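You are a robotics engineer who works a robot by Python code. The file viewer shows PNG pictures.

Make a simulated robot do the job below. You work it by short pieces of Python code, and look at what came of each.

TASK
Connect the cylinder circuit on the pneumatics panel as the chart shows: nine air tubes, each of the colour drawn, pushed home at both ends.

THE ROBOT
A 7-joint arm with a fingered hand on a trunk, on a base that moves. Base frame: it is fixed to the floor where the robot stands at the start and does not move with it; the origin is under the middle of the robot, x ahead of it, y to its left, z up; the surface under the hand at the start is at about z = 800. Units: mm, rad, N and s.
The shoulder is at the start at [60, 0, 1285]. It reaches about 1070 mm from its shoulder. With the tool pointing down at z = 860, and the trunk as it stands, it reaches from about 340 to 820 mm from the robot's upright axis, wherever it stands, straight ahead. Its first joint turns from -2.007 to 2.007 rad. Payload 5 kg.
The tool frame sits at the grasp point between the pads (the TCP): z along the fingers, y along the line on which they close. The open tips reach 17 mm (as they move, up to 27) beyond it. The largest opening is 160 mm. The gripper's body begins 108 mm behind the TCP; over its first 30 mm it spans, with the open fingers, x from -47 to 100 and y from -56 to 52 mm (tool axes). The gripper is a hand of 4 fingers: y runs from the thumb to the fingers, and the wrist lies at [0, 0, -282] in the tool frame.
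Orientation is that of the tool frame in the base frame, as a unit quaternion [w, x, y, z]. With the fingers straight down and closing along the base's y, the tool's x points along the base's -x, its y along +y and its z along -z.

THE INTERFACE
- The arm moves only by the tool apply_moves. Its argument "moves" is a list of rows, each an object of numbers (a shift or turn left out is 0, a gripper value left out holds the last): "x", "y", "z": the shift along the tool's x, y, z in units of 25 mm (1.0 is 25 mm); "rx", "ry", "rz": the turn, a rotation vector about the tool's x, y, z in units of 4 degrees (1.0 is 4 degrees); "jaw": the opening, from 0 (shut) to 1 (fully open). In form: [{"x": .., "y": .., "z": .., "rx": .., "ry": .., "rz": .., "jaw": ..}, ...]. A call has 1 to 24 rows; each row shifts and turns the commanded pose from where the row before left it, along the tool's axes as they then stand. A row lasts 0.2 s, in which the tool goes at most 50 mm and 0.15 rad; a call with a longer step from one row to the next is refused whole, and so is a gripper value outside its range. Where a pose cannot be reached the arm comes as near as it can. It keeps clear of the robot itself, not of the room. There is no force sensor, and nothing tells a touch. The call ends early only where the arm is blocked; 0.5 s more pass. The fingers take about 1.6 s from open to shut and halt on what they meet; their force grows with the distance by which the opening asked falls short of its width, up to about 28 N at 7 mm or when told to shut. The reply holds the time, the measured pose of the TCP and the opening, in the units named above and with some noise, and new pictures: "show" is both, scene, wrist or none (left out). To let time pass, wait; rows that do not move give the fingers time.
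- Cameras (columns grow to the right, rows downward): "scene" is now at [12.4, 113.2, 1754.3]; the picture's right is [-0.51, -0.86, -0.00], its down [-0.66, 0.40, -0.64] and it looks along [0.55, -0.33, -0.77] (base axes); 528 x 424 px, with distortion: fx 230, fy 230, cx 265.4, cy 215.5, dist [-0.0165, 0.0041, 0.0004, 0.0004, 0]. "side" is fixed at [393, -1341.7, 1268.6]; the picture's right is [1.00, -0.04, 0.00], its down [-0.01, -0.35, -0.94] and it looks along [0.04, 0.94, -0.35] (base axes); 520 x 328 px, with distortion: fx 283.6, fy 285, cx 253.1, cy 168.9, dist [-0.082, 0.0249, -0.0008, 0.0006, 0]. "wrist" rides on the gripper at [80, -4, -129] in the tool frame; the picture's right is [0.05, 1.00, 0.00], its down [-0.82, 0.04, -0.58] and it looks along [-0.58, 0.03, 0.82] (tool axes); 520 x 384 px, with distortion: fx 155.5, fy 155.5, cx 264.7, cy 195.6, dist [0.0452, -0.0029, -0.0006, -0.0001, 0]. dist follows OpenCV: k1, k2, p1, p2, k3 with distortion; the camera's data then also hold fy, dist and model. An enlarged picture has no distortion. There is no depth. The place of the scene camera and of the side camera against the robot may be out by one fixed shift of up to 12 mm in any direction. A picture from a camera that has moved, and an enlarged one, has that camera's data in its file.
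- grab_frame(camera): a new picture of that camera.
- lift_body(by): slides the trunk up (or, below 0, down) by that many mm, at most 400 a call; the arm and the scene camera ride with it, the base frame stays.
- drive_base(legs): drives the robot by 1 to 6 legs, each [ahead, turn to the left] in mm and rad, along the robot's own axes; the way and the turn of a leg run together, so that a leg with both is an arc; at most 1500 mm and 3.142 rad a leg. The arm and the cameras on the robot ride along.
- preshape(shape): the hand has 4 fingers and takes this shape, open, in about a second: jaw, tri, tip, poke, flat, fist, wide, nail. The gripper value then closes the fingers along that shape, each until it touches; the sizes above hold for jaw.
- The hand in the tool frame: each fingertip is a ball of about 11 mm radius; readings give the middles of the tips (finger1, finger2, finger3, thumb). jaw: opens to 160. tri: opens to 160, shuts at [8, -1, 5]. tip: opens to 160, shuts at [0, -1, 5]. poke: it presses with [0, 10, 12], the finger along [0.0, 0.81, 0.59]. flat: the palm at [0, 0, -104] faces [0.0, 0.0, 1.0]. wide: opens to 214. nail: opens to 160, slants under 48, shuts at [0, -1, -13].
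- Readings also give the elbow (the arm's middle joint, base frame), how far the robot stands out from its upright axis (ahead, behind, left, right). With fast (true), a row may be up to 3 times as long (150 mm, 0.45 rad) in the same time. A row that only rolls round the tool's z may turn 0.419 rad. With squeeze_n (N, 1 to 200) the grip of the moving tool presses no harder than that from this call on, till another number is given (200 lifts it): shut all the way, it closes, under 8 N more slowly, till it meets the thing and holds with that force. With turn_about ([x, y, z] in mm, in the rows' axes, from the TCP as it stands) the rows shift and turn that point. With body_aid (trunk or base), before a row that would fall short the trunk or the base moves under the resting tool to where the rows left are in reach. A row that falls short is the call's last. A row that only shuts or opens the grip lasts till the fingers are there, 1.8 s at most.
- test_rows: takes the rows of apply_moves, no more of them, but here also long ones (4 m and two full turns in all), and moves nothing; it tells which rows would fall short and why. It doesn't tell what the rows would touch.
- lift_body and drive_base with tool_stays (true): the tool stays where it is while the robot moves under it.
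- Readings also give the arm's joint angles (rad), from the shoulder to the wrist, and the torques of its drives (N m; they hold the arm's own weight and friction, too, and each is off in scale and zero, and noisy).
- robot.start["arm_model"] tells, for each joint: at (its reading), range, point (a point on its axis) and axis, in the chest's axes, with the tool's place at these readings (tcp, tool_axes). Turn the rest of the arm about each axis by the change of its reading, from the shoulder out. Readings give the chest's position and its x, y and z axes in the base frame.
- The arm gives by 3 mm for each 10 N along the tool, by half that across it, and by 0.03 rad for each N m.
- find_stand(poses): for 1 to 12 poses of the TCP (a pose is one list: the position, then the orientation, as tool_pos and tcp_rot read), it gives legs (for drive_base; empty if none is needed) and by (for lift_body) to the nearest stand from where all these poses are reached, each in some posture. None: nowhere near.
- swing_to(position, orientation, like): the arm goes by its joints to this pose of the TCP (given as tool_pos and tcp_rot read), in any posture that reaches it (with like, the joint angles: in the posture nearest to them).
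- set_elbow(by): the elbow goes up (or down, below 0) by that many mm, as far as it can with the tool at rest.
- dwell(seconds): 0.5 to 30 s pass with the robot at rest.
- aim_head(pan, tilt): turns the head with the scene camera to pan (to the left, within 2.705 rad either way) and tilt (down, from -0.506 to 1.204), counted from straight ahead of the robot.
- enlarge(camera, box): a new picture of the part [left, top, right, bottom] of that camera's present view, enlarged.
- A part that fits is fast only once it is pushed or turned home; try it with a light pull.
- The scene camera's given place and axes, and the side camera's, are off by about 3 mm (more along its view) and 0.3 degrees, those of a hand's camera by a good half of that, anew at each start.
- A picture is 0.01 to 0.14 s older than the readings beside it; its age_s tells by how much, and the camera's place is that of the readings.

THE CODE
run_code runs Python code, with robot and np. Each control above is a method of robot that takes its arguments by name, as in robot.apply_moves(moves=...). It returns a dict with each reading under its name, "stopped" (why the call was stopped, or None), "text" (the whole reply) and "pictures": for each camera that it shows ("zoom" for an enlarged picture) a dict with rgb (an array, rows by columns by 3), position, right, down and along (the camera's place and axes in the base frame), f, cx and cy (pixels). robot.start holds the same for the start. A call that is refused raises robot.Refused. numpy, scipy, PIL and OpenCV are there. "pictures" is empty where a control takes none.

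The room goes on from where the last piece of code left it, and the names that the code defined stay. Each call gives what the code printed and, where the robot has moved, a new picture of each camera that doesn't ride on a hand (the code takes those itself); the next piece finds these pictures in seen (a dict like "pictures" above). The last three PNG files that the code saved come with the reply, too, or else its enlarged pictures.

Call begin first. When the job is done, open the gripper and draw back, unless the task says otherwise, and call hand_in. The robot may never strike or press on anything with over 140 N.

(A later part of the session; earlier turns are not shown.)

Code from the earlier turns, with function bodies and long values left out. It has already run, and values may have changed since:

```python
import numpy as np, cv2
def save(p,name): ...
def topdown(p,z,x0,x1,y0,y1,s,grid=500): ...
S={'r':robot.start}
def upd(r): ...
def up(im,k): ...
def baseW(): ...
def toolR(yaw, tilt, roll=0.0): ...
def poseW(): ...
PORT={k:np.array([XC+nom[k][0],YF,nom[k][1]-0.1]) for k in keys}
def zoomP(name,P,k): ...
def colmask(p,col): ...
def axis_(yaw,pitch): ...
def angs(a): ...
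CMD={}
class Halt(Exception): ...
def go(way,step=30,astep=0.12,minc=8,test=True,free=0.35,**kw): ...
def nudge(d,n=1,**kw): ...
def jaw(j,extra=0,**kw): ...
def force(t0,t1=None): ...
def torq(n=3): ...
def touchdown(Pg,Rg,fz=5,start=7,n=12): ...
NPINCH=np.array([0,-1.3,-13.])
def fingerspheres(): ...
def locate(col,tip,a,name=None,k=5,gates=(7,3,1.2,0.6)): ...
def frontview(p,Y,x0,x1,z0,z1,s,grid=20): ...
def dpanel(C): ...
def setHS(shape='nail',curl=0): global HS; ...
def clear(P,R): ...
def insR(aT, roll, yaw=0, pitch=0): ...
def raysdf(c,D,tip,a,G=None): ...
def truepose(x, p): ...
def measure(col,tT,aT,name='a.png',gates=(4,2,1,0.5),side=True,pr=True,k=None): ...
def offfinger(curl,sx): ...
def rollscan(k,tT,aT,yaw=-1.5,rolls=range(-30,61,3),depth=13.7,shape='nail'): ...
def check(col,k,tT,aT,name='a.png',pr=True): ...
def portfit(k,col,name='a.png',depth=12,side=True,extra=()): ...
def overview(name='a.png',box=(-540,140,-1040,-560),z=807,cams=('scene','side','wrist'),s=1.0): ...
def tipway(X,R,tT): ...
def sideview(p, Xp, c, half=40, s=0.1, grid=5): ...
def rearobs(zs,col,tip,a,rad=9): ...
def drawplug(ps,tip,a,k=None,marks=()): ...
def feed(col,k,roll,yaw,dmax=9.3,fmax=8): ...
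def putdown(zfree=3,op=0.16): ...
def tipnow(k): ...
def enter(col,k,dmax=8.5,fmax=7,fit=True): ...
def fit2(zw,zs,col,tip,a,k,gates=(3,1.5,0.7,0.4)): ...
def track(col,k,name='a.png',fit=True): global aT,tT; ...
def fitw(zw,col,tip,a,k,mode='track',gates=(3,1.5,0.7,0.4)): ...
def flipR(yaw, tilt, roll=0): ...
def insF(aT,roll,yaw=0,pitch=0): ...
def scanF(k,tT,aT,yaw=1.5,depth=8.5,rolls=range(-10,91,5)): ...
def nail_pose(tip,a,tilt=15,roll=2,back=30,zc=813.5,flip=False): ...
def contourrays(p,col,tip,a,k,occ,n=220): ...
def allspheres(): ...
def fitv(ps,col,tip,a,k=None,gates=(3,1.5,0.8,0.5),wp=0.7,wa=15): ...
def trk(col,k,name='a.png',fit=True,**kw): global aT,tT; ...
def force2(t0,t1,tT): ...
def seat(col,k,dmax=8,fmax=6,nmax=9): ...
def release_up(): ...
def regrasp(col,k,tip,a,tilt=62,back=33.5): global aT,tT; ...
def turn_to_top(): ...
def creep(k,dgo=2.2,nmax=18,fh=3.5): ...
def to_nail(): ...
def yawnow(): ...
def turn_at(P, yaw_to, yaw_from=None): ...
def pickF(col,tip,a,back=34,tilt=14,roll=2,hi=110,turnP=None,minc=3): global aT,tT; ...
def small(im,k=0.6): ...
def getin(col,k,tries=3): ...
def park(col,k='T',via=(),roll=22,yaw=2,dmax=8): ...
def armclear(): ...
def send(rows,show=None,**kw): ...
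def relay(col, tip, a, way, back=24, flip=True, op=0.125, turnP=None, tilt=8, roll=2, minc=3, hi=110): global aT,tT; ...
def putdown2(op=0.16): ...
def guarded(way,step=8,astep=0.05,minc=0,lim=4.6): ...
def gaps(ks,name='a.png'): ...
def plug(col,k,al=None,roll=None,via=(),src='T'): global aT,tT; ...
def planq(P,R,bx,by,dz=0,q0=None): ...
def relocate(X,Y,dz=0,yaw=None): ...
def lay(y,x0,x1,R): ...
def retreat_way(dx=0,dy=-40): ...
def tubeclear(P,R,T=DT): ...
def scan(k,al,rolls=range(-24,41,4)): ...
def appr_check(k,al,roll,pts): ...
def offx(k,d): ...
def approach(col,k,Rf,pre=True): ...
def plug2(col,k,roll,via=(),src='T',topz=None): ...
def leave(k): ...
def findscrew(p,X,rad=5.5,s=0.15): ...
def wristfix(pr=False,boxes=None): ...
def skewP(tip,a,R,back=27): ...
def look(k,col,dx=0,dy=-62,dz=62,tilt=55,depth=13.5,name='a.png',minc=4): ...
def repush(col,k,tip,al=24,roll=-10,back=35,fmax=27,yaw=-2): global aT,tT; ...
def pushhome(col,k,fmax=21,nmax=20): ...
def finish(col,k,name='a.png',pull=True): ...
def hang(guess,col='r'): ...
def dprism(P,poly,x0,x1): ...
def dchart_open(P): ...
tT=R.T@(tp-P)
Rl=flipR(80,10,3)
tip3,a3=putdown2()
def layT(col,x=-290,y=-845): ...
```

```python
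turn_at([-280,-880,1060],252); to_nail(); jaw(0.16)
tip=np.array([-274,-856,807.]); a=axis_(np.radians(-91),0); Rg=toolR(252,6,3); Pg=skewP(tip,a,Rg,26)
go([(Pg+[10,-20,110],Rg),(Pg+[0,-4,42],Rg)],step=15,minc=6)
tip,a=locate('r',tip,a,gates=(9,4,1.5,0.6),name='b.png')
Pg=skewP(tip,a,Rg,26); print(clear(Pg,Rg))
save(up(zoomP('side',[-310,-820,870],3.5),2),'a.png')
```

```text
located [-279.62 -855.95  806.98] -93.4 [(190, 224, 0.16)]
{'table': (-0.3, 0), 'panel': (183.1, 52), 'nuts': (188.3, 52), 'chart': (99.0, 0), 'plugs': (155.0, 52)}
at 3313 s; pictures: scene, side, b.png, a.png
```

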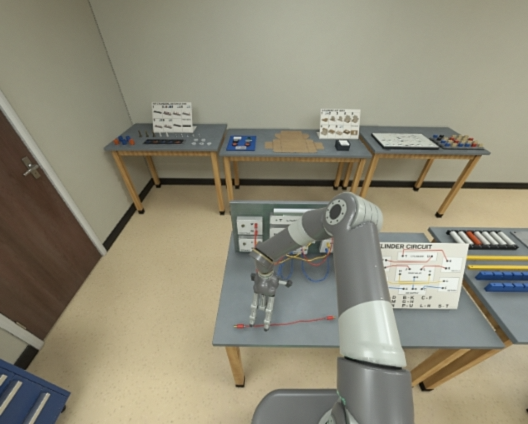

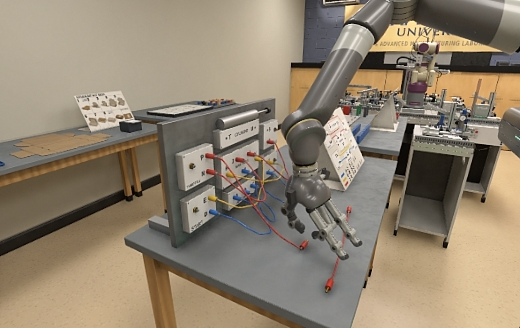

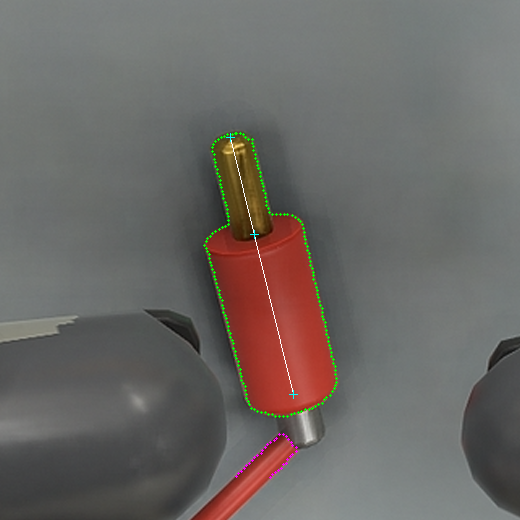

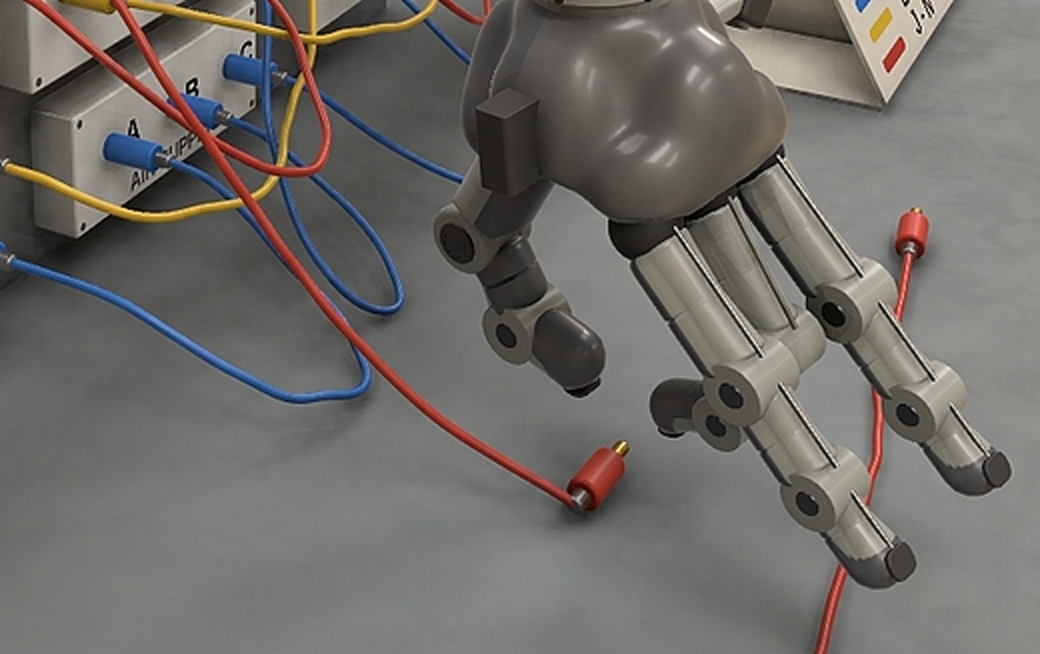

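```python
Rg=toolR(252,6,4); Pg=skewP(tip,a,Rg,26)
go([(Pg+[0,0,20],Rg)],minc=1,test=False); t0=touchdown(Pg,Rg,fz=4,start=5)
r=jaw(0,2,squeeze_n=5); print(r['width'])
nudge([0,6,20],3); print(S['r']['width']); setHS('nail',1)
P,R=poseW(); aT=R.T@axis_(np.radians(-106),0); tT=NPINCH+R.T@np.array([0,0,-5.5])+aT*26
zw=zoomP('wrist',P+R@(tT-aT*16),4.5); tp,ap,info,ro,pts=fitv([zw],'r',P+R@tT,R@aT,gates=(5,3,1.5,0.6),wp=0.4,wa=6); a1=drawplug([zw],tp,ap); print(tp,np.degrees(angs(ap)),info)
tT=R.T@(tp-P); aT=R.T@ap
if S['r']['width']>4:
    go([tipway([-280,-882,832],toolR(203,6,4),tT)],step=12,astep=0.08,minc=3)
    tip,a=putdown2(); print(tip,np.degrees(angs(a))); nudge([0,-20,50],3)
zw=zoomP('wrist',[-290,-870,807],2); save(np.hstack([a1,topdown(zw,807,-400,-160,-980,-772,0.4,20)]),'a.png')
```

```text
touch -2.4 [-2.77 -0.78  0.11] [812.8  818.49 812.07] [0.9  1.13 5.94]
9.1
6.6
[-278.22 -855.17  825.83] [-101.35   -9.39] [156]
[-280.25 -881.16  807.  ] [-150.49    0.  ]
at 3336 s; pictures: scene, side, a.png
```

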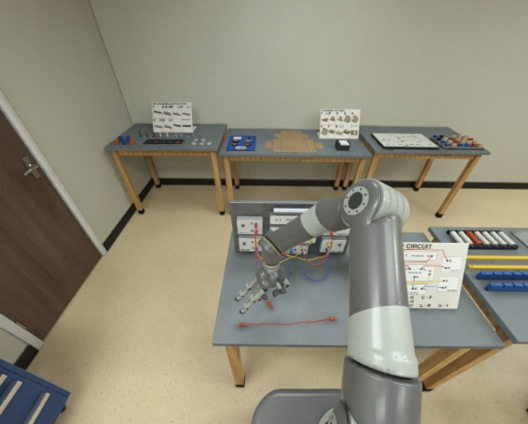

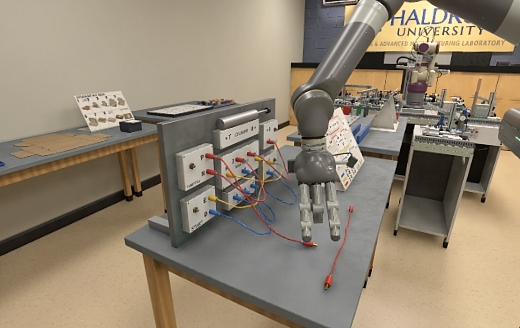

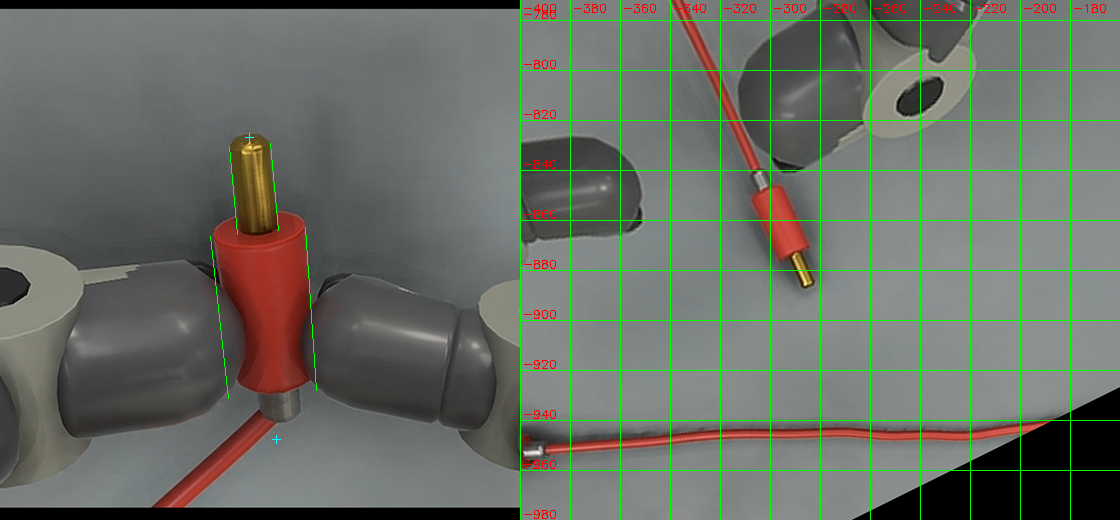

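```python
nudge([0,-30,60],3)
pickF('r',np.array([-284,-887,807.]),axis_(np.radians(-155),0),turnP=[-260,-900,1060],tilt=13)
save(S['pickim'],'b.png')
park('r',via=[tipway([-255,-860,910],flipR(-120,14,2),tT),tipway([-220,-810,1020],flipR(-60,14,2),tT),tipway([-250,-745,1060],flipR(-15,14,2),tT)])
save(up(zoomP('side',[-280,-650,980],3.2),2),'c.png')
```

```text
clear {'table': (-0.1, 0), 'panel': (152.9, 47), 'nuts': (148.7, 47), 'chart': (99.0, 0), 'plugs': (117.1, 47)}
located [-283.15 -887.93  806.99] -156.5 [(99, 234, 0.22)]
located [-281.3  -889.03  807.  ] -156.4 [(113, 245, 0.18)]
touch -2.8 [ 0.3  -0.31  0.72] [811.94 824.28 812.88] [-0.31 -0.58  5.66]
closed 10.8 [[30.2, 121.2, -12.9], [0.1, 13.5, -12.3], [-29.9, 114.6, -7.1], [0.3, -20.1, -14.4]] [811.28 816.55 812.02] [0.92 1.18 5.65]
lifted 8.4 [[30.0, 106.4, -0.7], [-0.3, 12.9, -11.4], [-29.6, 108.1, -2.4], [-0.7, -20.2, -14.4]]
held w 7.4 tT [-32.85  -2.34  -2.02] al 81.5 pinch-to-tip 33.9 [66] [-0.24  1.06  0.07  1.6  -0.41  0.82  1.41]
tip-port [  2.58 -43.52  -2.21] yaw,pitch [ -3.99 -10.48] moved [ 0.49 -1.9  -3.26] [85, 53] ro None n 5 w 6.5
tip-port [  3.07 -17.23   0.58] yaw,pitch [-1.05 -1.4 ] moved [-0.02 -0.42  1.36] [103, 0] ro 1.6 n 3 w 6.5
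tip-port [ 2.   -4.82  0.48] yaw,pitch [1.39 0.67] moved [0.79 0.29 0.69] [97, 0] ro 0.4 n 3 w 6.5
(2.0 -4.8 0.5|1) (0.5 -3.5 -0.4|1) (1.0 -1.7 0.7|1) (0.9 -1.6 0.8|1) (-3.0 -3.5 0.1|-0) (0.2 -1.6 0.4|0) (0.7 -1.1 -0.7|1) (0.8 -1.0 -0.9|1) (0.1 0.7 -0.2|0) (-0.2 1.0 -0.5|-1) (0.2 2.1 0.7|-1) (0.1 2.3 0.7|-3) free
tip-port [-0.01  0.32  0.22] yaw,pitch [ 2.76 -1.69] moved [ 0.17 -2.41  0.13] [88, 0] ro 3.8 n 3 w 6.7
(-0.0 0.3 0.2|-3) (-0.0 0.5 0.2|-4) HIT
tip-port [-0.15  0.23  0.19] yaw,pitch [ 3.   -1.79] moved [-0.1  -0.27  0.1 ] [85, 0] ro 0.5 n 3 w 6.7
(-0.1 0.2 0.2|-4) HIT
tip-port [-0.24  0.16  0.24] yaw,pitch [ 3.25 -1.81] moved [-0.14 -0.04  0.03] [89, 0] ro 0.5 n 3 w 6.7
Traceback (most recent call last):
  File "code166", line 4, in <module>
    park('r',via=[tipway([-255,-860,910],flipR(-120,14,2),tT),tipway([-220,-810,1020],flipR(-60,14,2),tT),tipway([-250,-745,1060],flipR(-15,14,2),tT)])
    ~~~~^^^^^^^^^^^^^^^^^^^^^^^^^^^^^^^^^^^^^^^^^^^^^^^^^^^^^^^^^^^^^^^^^^^^^^^^^^^^^^^^^^^^^^^^^^^^^^^^^^^^^^^^^^^^^^^^^^^^^^^^^^^^^^^^^^^^^^^^^^^^^^^
  File "code80", line 17, in park
    if not ok: save(np.vstack(ims),'a.png'); raise Halt('not in')
                                             ^^^^^^^^^^^^^^^^^^^^
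Halt: not in
at 3384 s; pictures: scene, side, b.png, a.png
```

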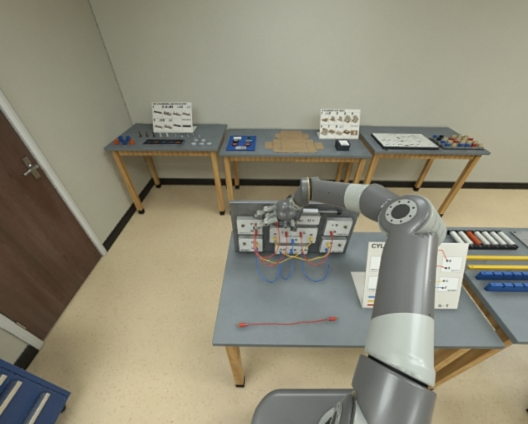

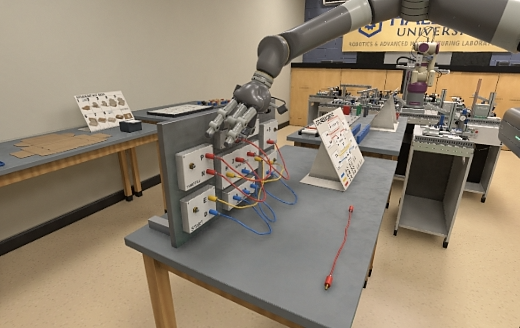

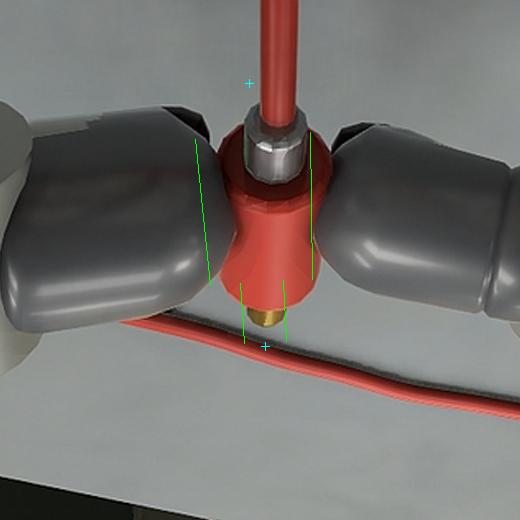

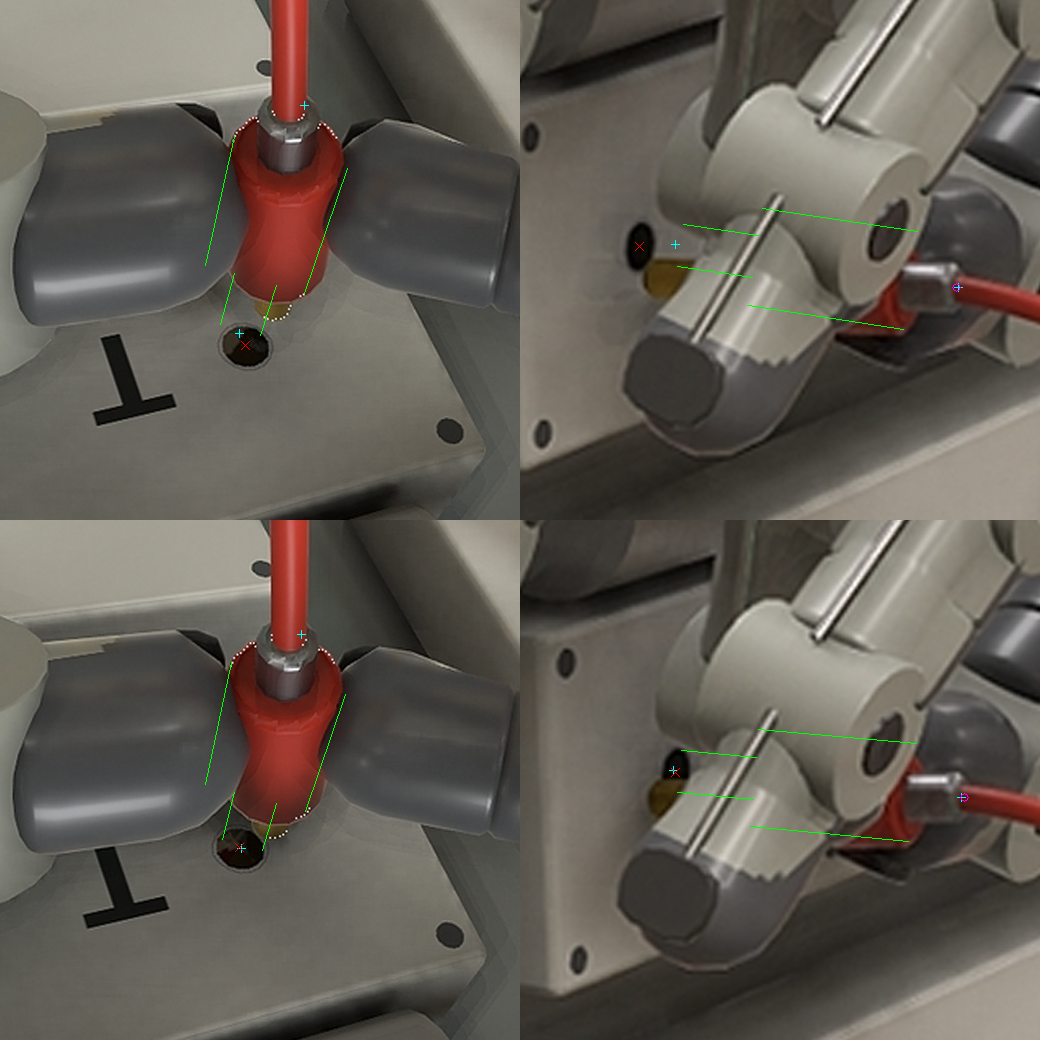

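```python
nudge([0,-8,0],2); nudge([0,-14,4],2)
def refit(col,k=None,als=(55,62,69,76,83),side=True,sgn=-1):
    global tT,aT
    x,n=wristfix(); P0,R0_=poseW(); mid=P0+R0_@(tT-aT*16)
    zw=zoomP('wrist',mid,4.5); P,R,zw=truepose(x,zw); ps=[zw]+([zoomP('side',mid,6)] if side else []); res_=[]
    for al in als:
        for yw in (-5,0,5):
            for back in (31,35):
                a_=np.array([sgn*np.sin(np.radians(al)),np.tan(np.radians(yw)),np.cos(np.radians(al))]); a_/=np.linalg.norm(a_)
                t_=NPINCH+np.array([0,-1.5,5.5])+a_*back
                tp,ap,info,ro,pts=fitv(ps,col,P+R@t_,R@a_,k,gates=(3,1.5,0.8,0.45),wp=0.15,wa=4)
                res_.append((sum(info),tp,ap,info))
    res_.sort(key=lambda z:-z[0])
    for z in res_[:6]:
        a_=R.T@z[2]; print(z[3],R.T@(z[1]-P),'al %.1f yaw %.1f'%(np.degrees(np.arctan2(abs(a_[0]),a_[2])),np.degrees(np.arcsin(a_[1]))))
    _,tp,ap,_=res_[0]; tT=R.T@(tp-P); aT=R.T@ap; S['fitim']=drawplug(ps,tp,ap,k); return tp,ap
tp,ap=refit('r','T'); print(tp-PORT['T'],np.degrees(angs(ap))); save(S['fitim'],'a.png')
```

```text
[122, 17] [-30.36   0.58   2.1 ] al 64.8 yaw 0.5
[120, 17] [-30.35   0.59   2.11] al 64.8 yaw 0.6
[113, 17] [-30.36   0.58   2.09] al 64.3 yaw 1.1
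[113, 17] [-30.36   0.59   2.08] al 64.3 yaw 1.2
[109, 17] [-30.49   0.58   2.14] al 65.0 yaw 1.0
[107, 17] [-30.49   0.59   2.12] al 64.9 yaw 1.2
[ -5.83 -19.38   1.18] [12.48 -5.33]
at 3386 s; pictures: scene, side, a.png
```

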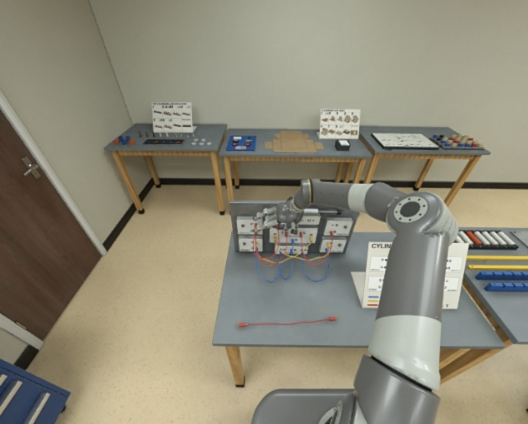

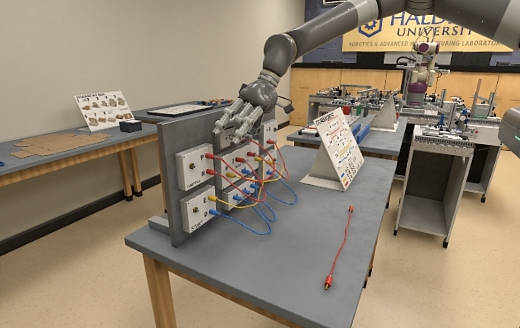

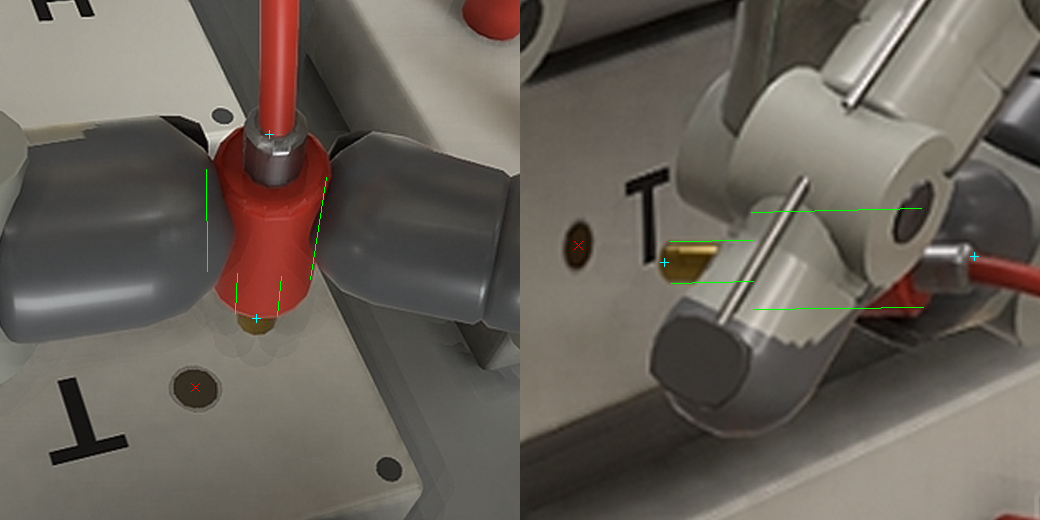

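```python
setHS('nail',2)
go([tipway(PORT['T']+[0,-30,0],insF(aT,24,2),tT)],step=10,astep=0.06,minc=3)
tp,ap=refit('r','T',als=(60,65,70,75)); a1=S['fitim']
trk('r','T',name=None,wp=0.25,wa=8,gates=(3,1.5,0.8,0.5)); print(np.degrees(np.arctan2(-aT[0],aT[2])),tT)
save(np.vstack([a1,S['fitim']]),'a.png')
```

```text
[135, 0] [-28.3    0.27   4.13] al 66.6 yaw -0.6
[132, 0] [-28.45   0.26   4.33] al 66.6 yaw -0.7
[125, 0] [-29.62   0.42   5.72] al 65.6 yaw 0.9
[125, 0] [-29.35   0.4    5.4 ] al 65.6 yaw 0.8
[124, 0] [-29.59   0.43   5.67] al 65.6 yaw 1.0
[123, 0] [-29.39   0.41   5.44] al 65.6 yaw 0.9
tip-port [  1.51 -31.89  -2.23] yaw,pitch [0.32 1.18] moved [-0.05  0.26 -0.11] [140, 0] ro 0.6 n 3 w 6.9
66.6623934632993 [-28.49   0.26   4.35]
at 3388 s; pictures: scene, side, a.png
```

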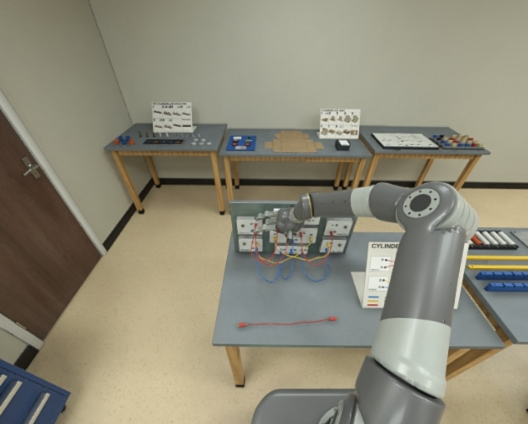

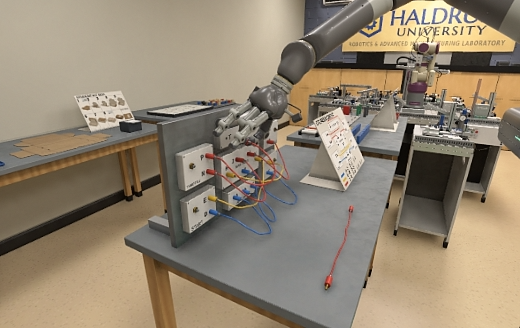

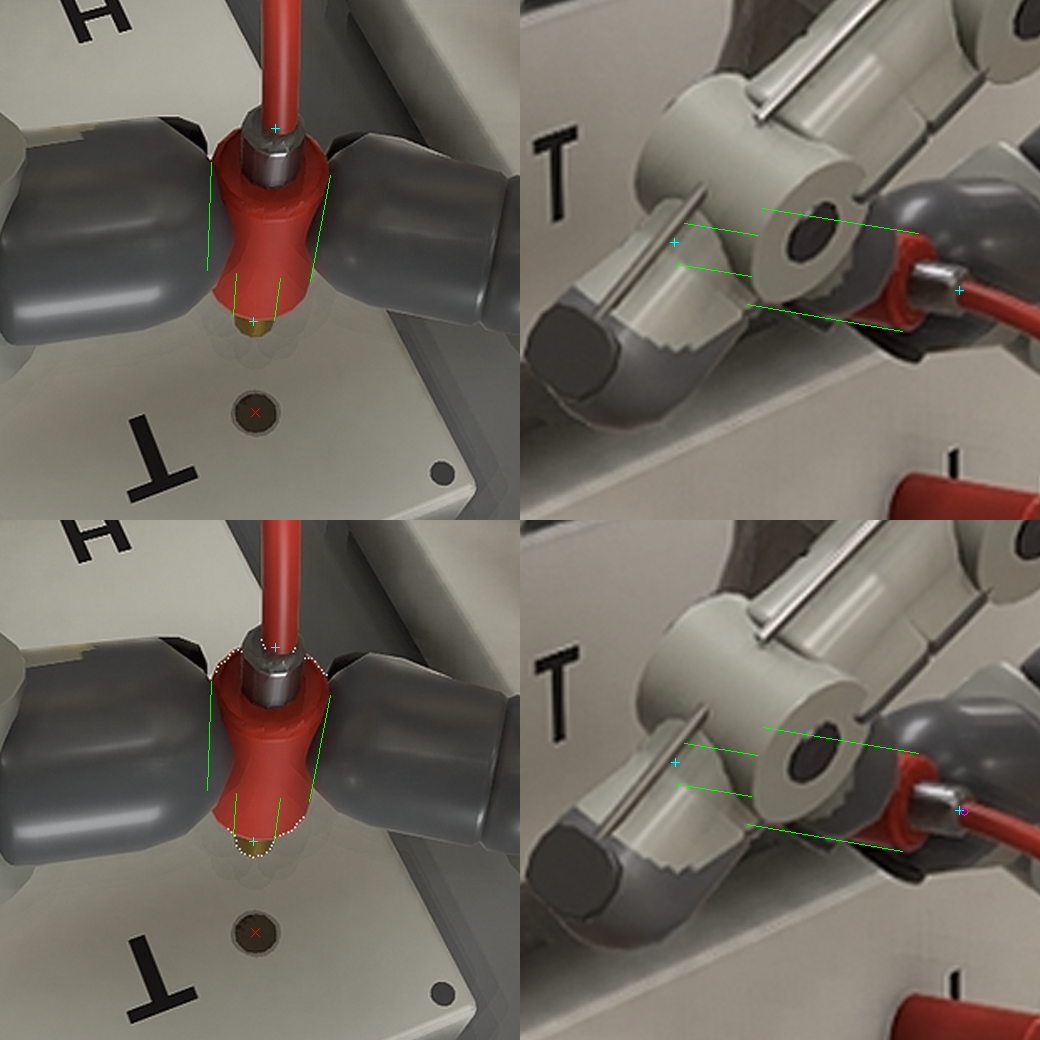

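```python
def park2(col,k='T',roll=22,yaw=2,dmax=8):
    approach(col,k,lambda a:insF(a,roll,yaw),pre=False) if False else None
    Rf=lambda a:insF(a,roll,yaw)
    guarded([tipway(PORT[k]+[0,-14,0],Rf(aT),tT)],minc=-1)
    approach(col,k,Rf,pre=False); ims=[S['fitim']]
    ok=getin(col,k); ims.append(S['fitim'])
    if not ok: save(np.vstack(ims),'a.png'); raise Halt('not in')
    e=seat(col,k,dmax,fmax=7)
    if e[1]<6.3: e=seat(col,k,dmax,fmax=9,nmax=3)
    ims.append(S['fitim'])
    if e[1]<5.5: save(np.vstack(ims),'a.png'); raise Halt('shallow')
    release_up(); setHS('nail',0)
    go([(CMD['P']+[0,-60,20],CMD['R'])],minc=0,test=False)
    S['parked']=portfit(k,col,depth=e[1],name=None); ims.append(S['fitim'])
    ims=[small(i,0.5) for i in ims]; save(np.vstack([np.hstack(ims[:2]),np.hstack(ims[2:])]),'a.png')
park2('r',roll=24)
save(up(zoomP('side',[-280,-650,980],3.2),2),'c.png')
```

```text
tip-port [  1.57 -15.48   0.54] yaw,pitch [ 2.37 -0.24] moved [0.64 0.07 1.87] [122, 0] ro 2.6 n 3 w 7.0
tip-port [-0.3  -3.63 -2.1 ] yaw,pitch [ 2.41 -0.62] moved [ 0.11 -0.79 -0.58] [103, 0] ro 2.6 n 1 w 7.0
(-0.3 -3.6 -2.1|0) (-1.2 -3.1 -0.7|1) (0.3 -1.7 -1.5|0) (1.0 -3.4 0.5|2) (1.1 -3.2 0.5|-0) (1.5 -1.4 -0.3|-0) (-0.9 0.4 -0.8|-1) (1.0 0.6 -0.2|1) (1.0 0.6 -0.1|-0) (-0.9 1.5 -1.8|-1) (-0.8 1.5 1.3|2) (0.2 1.0 -0.0|-1) (-1.0 3.2 -1.0|-1) free
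tip-port [-0.53  3.74 -0.1 ] yaw,pitch [ 0.98 -0.81] moved [ 0.97  0.37 -0.26] [152, 0] ro 2.3 n 1 w 7.0
(-0.4 4.0 2.1|-0 1) (0.5 5.7 0.2|-2 1) (0.6 6.7 1.3|-3 0) (0.6 8.5 -0.3|-4 1)
tip-port [ 0.9   6.9  -0.16] yaw,pitch [ 0.33 -0.65] moved [-0.11  0.21  0.67] [141, 13] ro 0.6 n 2 w 7.3
T front [-1.49 -7.77  0.43] yaw,pitch [3.21 0.72] [(52, 247, 0.22), (80, 239, 0.21)]
at 3406 s; pictures: scene, side, a.png, c.png
```

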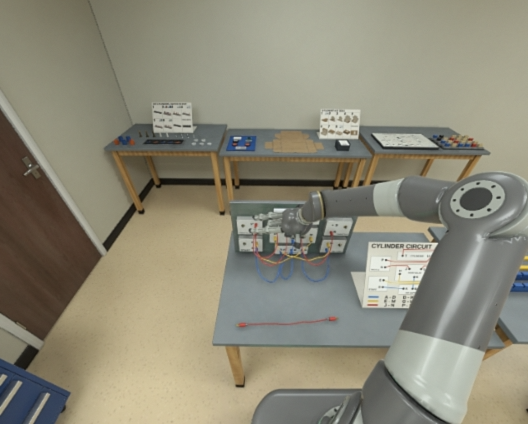

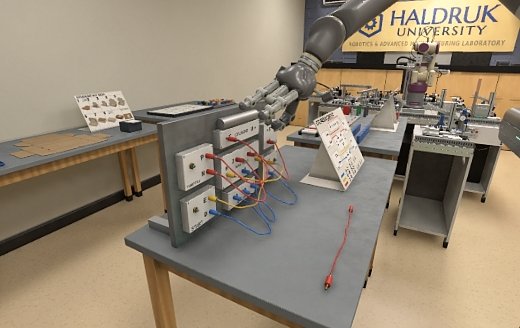

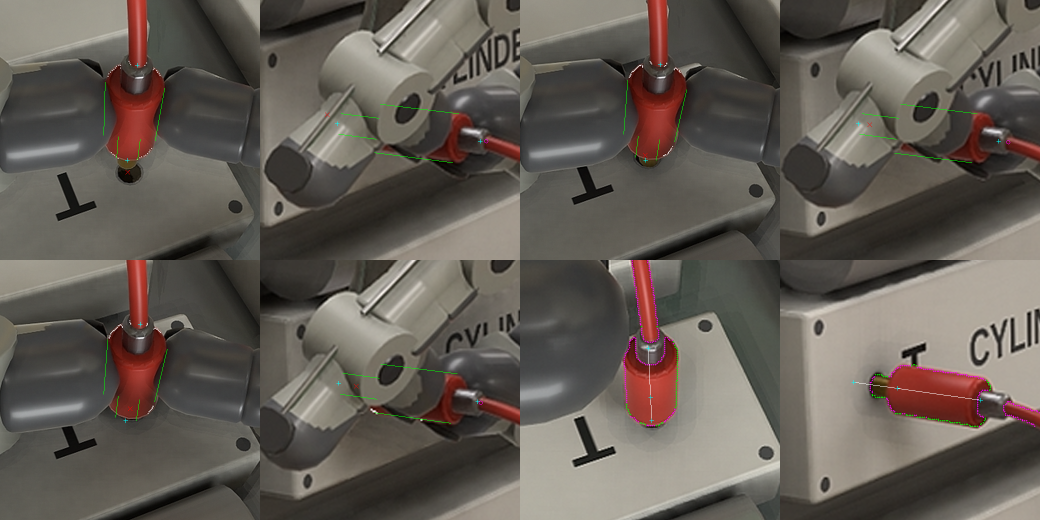

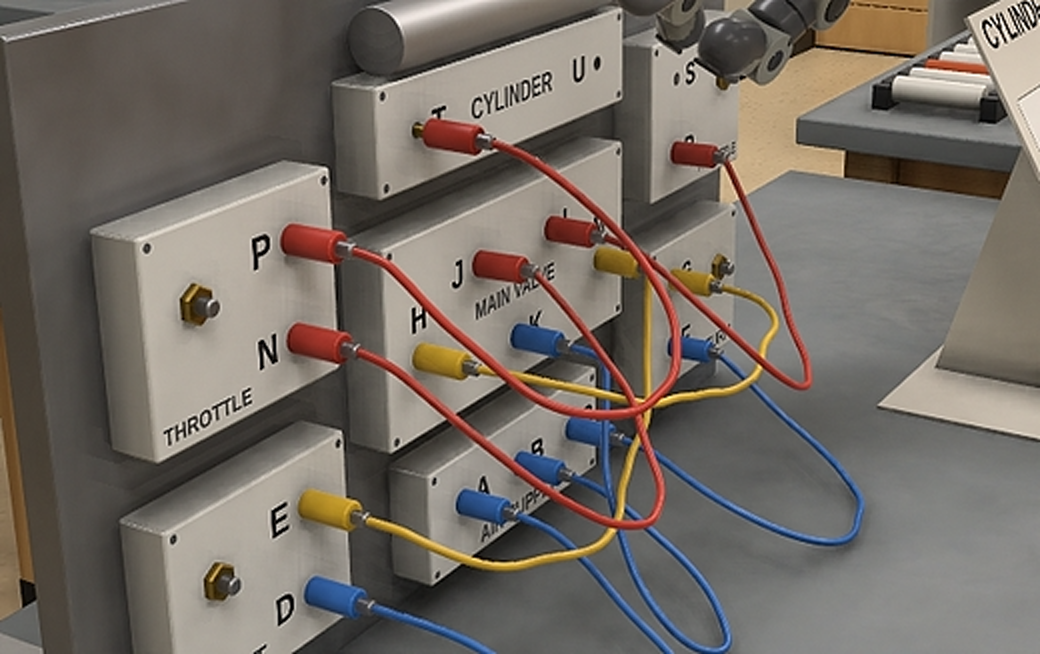

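```python
S['topz']=1080
plug('r','U',al=24,roll=30)
guarded([([-200,-770,1170],toolR(0,30))],step=14); save(up(zoomP('side',[-200,-650,980],3.0),2),'c.png')
scan('S',23); scan('S',28); scan('T',23)
```

```text
T front [ 0.68 -7.58 -0.47] yaw,pitch [1.82 0.2 ] [(147, 268, 0.2), (85, 244, 0.22)]
grip error [-0.55  1.22  1.14]
7.6 [[29.9, 105.4, 0.0], [0.2, 13.2, 5.8], [-30.0, 104.8, 0.6], [-0.2, -17.4, 4.2]] [-0.14  3.56 -1.33]
pull [ 0.6 -0.2 -0.6  0.2]
tip-port [  0.3  -22.01   1.37] yaw,pitch [2.22 0.07] moved [ 0.35 -0.57 -0.85] [209, 91] ro None n 5 w 7.8
al 22.7 pinch-to-tip 32.4
carry lag 2.7
tip-port [ -1.71 -16.96   0.75] yaw,pitch [-1.06  0.68] moved [-0.25 -0.86  2.18] [208, 123] ro 2.2 n 4 w 7.2
tip-port [ 0.8  -3.05  0.9 ] yaw,pitch [-1.67  0.67] moved [-0.38 -0.79 -0.83] [174, 131] ro 1.4 n 2 w 7.2
(0.8 -3.0 0.9|-4) (0.7 -3.0 0.9|2) (-1.3 -2.8 -1.0|-2) (1.7 -0.1 -0.1|-3) (1.5 -0.2 -0.1|-1) (-0.0 -1.4 0.5|-2) (-1.4 -0.1 0.4|-2) (1.1 -0.3 -0.2|-3) (-1.5 0.4 -0.1|-2) (-1.5 0.9 0.7|-2) (-1.5 0.9 0.8|-3) (-1.5 0.9 0.9|-1) (0.9 0.3 -1.7|-2) (0.8 0.2 -1.8|-3) (0.9 0.7 -0.4|2) (0.4 1.0 0.1|2) (-0.9 4.2 0.0|-1) free
tip-port [ 0.39  3.77 -0.43] yaw,pitch [ 0.57 -0.86] moved [ 1.1  -0.42 -0.27] [280, 79] ro 1.6 n 1 w 7.2
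(1.0 4.2 0.6|-5 1) (2.2 5.8 0.4|-4 -1) (1.2 6.7 -0.5|-5 -1) (1.8 7.3 0.1|-6 -0) (0.7 7.8 0.1|-9 -1) (1.3 8.1 0.6|-12 -1) (1.2 12.4 0.1|-11 -1) (1.3 13.6 -0.8|-12 -1) (1.3 14.1 -0.9|-14 1) (0.6 14.2 0.3|-17 -0) (0.7 14.6 0.0|-18 -2) (1.1 14.5 -1.0|-23 -0)
pull [-4.0, -1.0, 4.1]
{'table': (235.4, 3), 'panel': (10.2, 0), 'nuts': (87.2, 32), 'chart': (99.0, 0), 'plugs': (50.5, 1)}
retreat lag 2.5
U front [ 0.15  0.32 -0.43] yaw,pitch [-2.55 -2.69] [(123, 242, 0.21), (143, 389, 0.22)]
S 23 -24:2pa/20 -20:3pa/22 -16:3pa/23 -12:3pa/24 -8:2pa/25 -4:2pa/25 0:1pa/24 4:3pa/23 8:5pa/22 12:5pa/23 16:5pa/22 20:5pa/21 24:5pa/20 28:5pa/18 32:5pa/17 36:5pa/16 40:5pa/14
S 28 -24:0pa/20 -20:1pa/21 -16:1pa/23 -12:1pa/24 -8:1pa/25 -4:-0pa/24 0:-1pa/22 4:1pa/21 8:5pa/20 12:5pa/20 16:5pa/20 20:5pa/21 24:5pa/20 28:5pa/18 32:5pa/17 36:5pa/16 40:5pa/14
T 23 -24:-1pa/7 -20:-1pa/8 -16:-1pa/13 -12:-1pa/17 -8:-1pa/23 -4:-4pa/30 0:-8pa/33 4:-8pa/31 8:-9pa/30 12:-9pa/30 16:-9pa/29 20:-9pa/26 24:-6pa/24 28:-1pa/23 32:4pa/22 36:5pa/22 40:5pa/23
at 3498 s; pictures: scene, side, a.png, c.png
```

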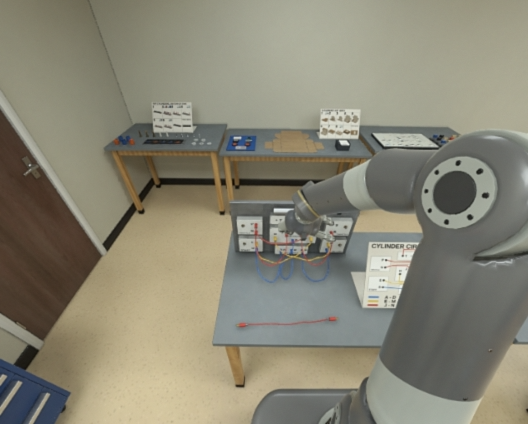

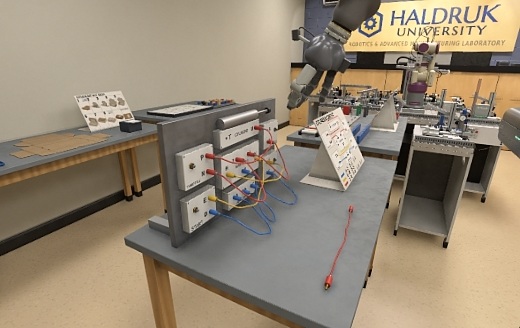

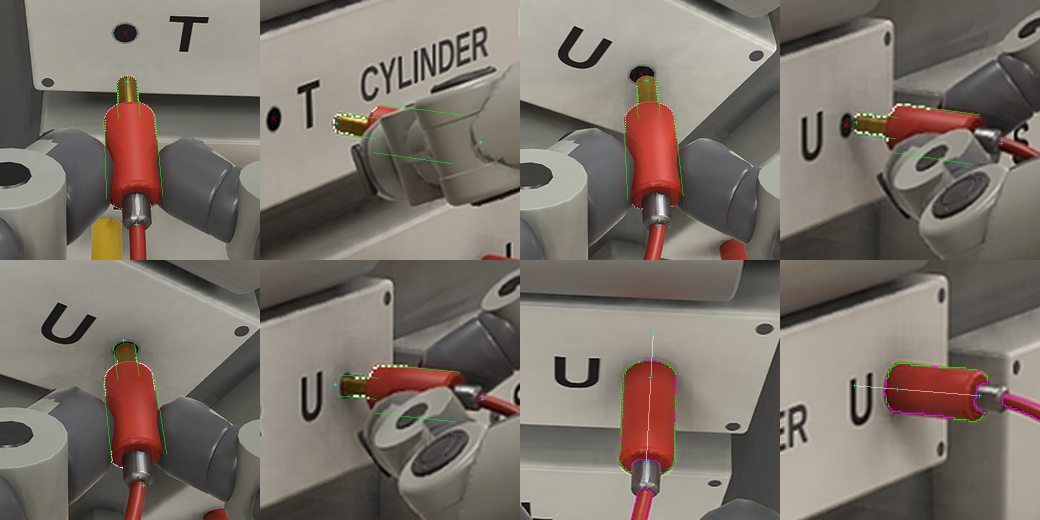

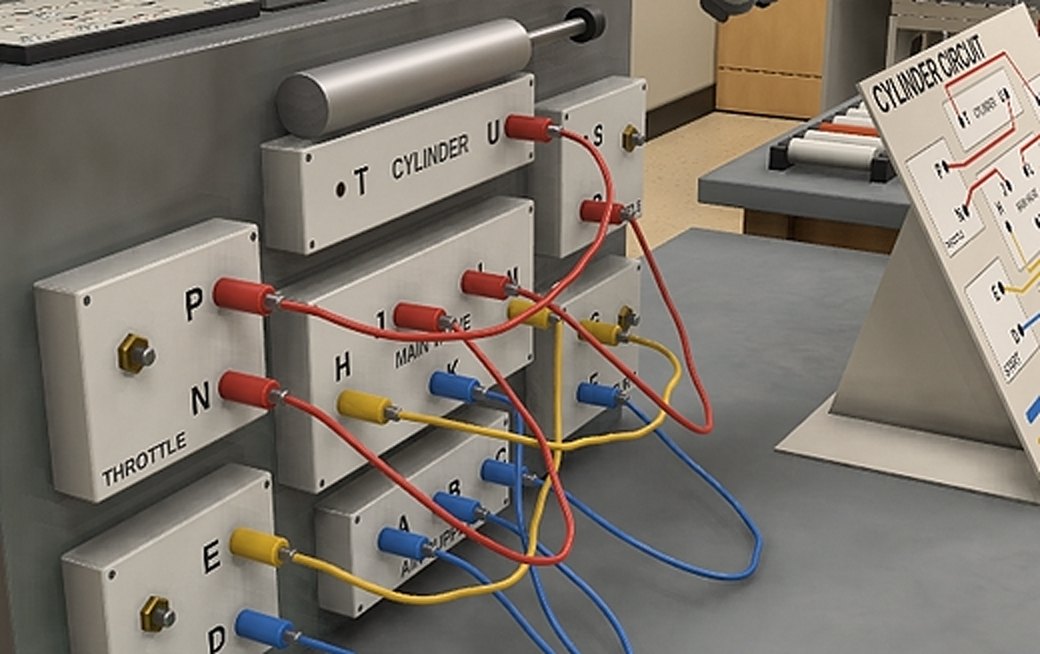

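```python
zs=zoomP('side',[-410,-955,807],6); im=topdown(zs,807,-480,-330,-1010,-900,0.3,20); save(im,'c.png')
m=colmask(dict(rgb=topdown(zs,807,-480,-330,-1010,-900,0.3,5000)),'r'); ys,xs=np.nonzero(m); i=xs<xs.min()+8; tip=np.array([-480+xs.min()*0.3+5,-900-ys[i].mean()*0.3,807.]); print(tip)
```

```text
[-432.4 -956.8  807. ]
at 3498 s; pictures: c.png
```

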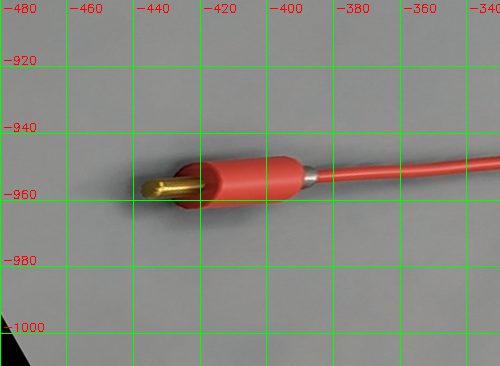

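```python
def park(col,k='T',via=(),roll=23,yaw=2,dmax=8):
    setHS('nail',2)
    way=list(via)+[tipway(PORT[k]+[0,-85,20],flipR(0,14,12),tT),tipway(PORT[k]+[0,-40,0],flipR(yaw,14,roll),tT)]
    go(way,step=15,astep=0.08,minc=4)
    refit(col,k,als=(64,70,76,82,88))
    go([tipway(PORT[k]+[0,-32,0],insF(aT,roll,yaw),tT)],step=10,astep=0.06,minc=3,test=False)
    trk(col,k,name=None,wp=0.25,wa=8,gates=(4,2,1,0.5))
    park2(col,k,roll,yaw,dmax)
pickF('r',np.array([-434,-957,807.]),axis_(np.radians(94),0),turnP=[-380,-900,1030])
save(S['pickim'],'b.png')
go([tipway([-410,-940,960],flipR(80,14,2),tT),tipway([-340,-905,1130],flipR(55,14,2),tT),tipway([-270,-870,1240],flipR(25,14,2),tT)],step=14,astep=0.08,minc=5)
layT('r',x=-235,y=-850)
save(up(zoomP('side',[-200,-720,930],2.4),2),'c.png')
```

```text
clear {'table': (-0.1, 0), 'panel': (287.4, 4), 'nuts': (273.3, 4), 'chart': (99.0, 0), 'plugs': (252.7, 4)}
located [-436.88 -956.74  806.97] 94.5 [(145, 224, 0.15)]
located [-436.94 -958.    806.98] 94.5 [(155, 238, 0.15)]
touch -2.3 [ 0.88  0.26 -0.51] [811.66 822.61 813.2 ] [-1.25 -0.23  5.79]
closed 10.4 [[30.6, 119.2, -10.2], [0.0, 13.1, -12.7], [-30.1, 120.0, -11.2], [0.0, -19.4, -15.5]] [811.25 820.78 812.86] [0.39 1.6  4.88]
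lifted 7.4 [[30.0, 107.0, -1.9], [0.3, 11.6, -12.7], [-29.9, 108.5, -2.1], [-0.3, -19.1, -13.4]]
held w 6.1 tT [-32.32  -0.8   -0.8 ] al 76.1 pinch-to-tip 34.3 [150] [ 0.4   1.32  0.92  2.01 -1.7   0.74 -1.93]
[170, 81] [-30.54  -1.3   -2.23] al 80.4 yaw -0.4
[170, 81] [-30.55  -1.3   -2.22] al 80.4 yaw -0.4
[170, 81] [-30.55  -1.3   -2.23] al 80.4 yaw -0.4
[170, 81] [-30.55  -1.3   -2.22] al 80.4 yaw -0.4
[170, 81] [-30.55  -1.31  -2.23] al 80.4 yaw -0.5
[170, 81] [-30.55  -1.31  -2.23] al 80.4 yaw -0.4
tip-port [ -1.04 -32.72  -1.75] yaw,pitch [1.96 0.39] moved [-2.47 -0.7  -0.77] [176, 94] ro 1.9 n 5 w 4.1
tip-port [  2.55 -14.42  -0.6 ] yaw,pitch [ 1.91 -0.23] moved [0.89 1.78 1.1 ] [173, 73] ro 1.7 n 3 w 4.1
tip-port [-0.77 -5.    0.24] yaw,pitch [1.7  0.63] moved [ 0.1  -0.56 -0.57] [151, 96] ro 1.2 n 3 w 4.1
(-0.8 -5.0 0.2|-0) (-0.4 -4.8 0.8|-0) (-0.5 -4.7 0.9|-1) (2.0 -3.8 0.5|-1) (-1.2 -2.5 0.0|-0) (-0.1 -1.8 -0.8|-1) (-0.2 -2.0 -0.9|-0) (-0.4 -1.1 -0.8|-0) (0.3 0.3 -0.8|-0) (-1.9 2.0 0.0|-1) (-0.3 0.8 0.4|2) (-0.8 2.9 0.3|-1) free
tip-port [ 0.79  3.7  -0.14] yaw,pitch [-0.05  2.43] moved [ 2.03 -1.69 -0.63] [204, 105] ro 3.5 n 1 w 4.1
(1.2 5.1 -0.0|-3 0) (1.0 5.4 -0.9|-4 -0) (0.7 7.9 -0.9|-3 0)
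tip-port [ 1.    6.93 -0.07] yaw,pitch [-0.49  0.08] moved [0.09 0.16 1.35] [96, 107] ro 2.8 n 1 w 3.7
T front [-2.14 -7.98  0.18] yaw,pitch [0.21 3.06] [(79, 242, 0.21), (80, 246, 0.24)]
at 3560 s; pictures: scene, side, b.png, a.png, c.png
```

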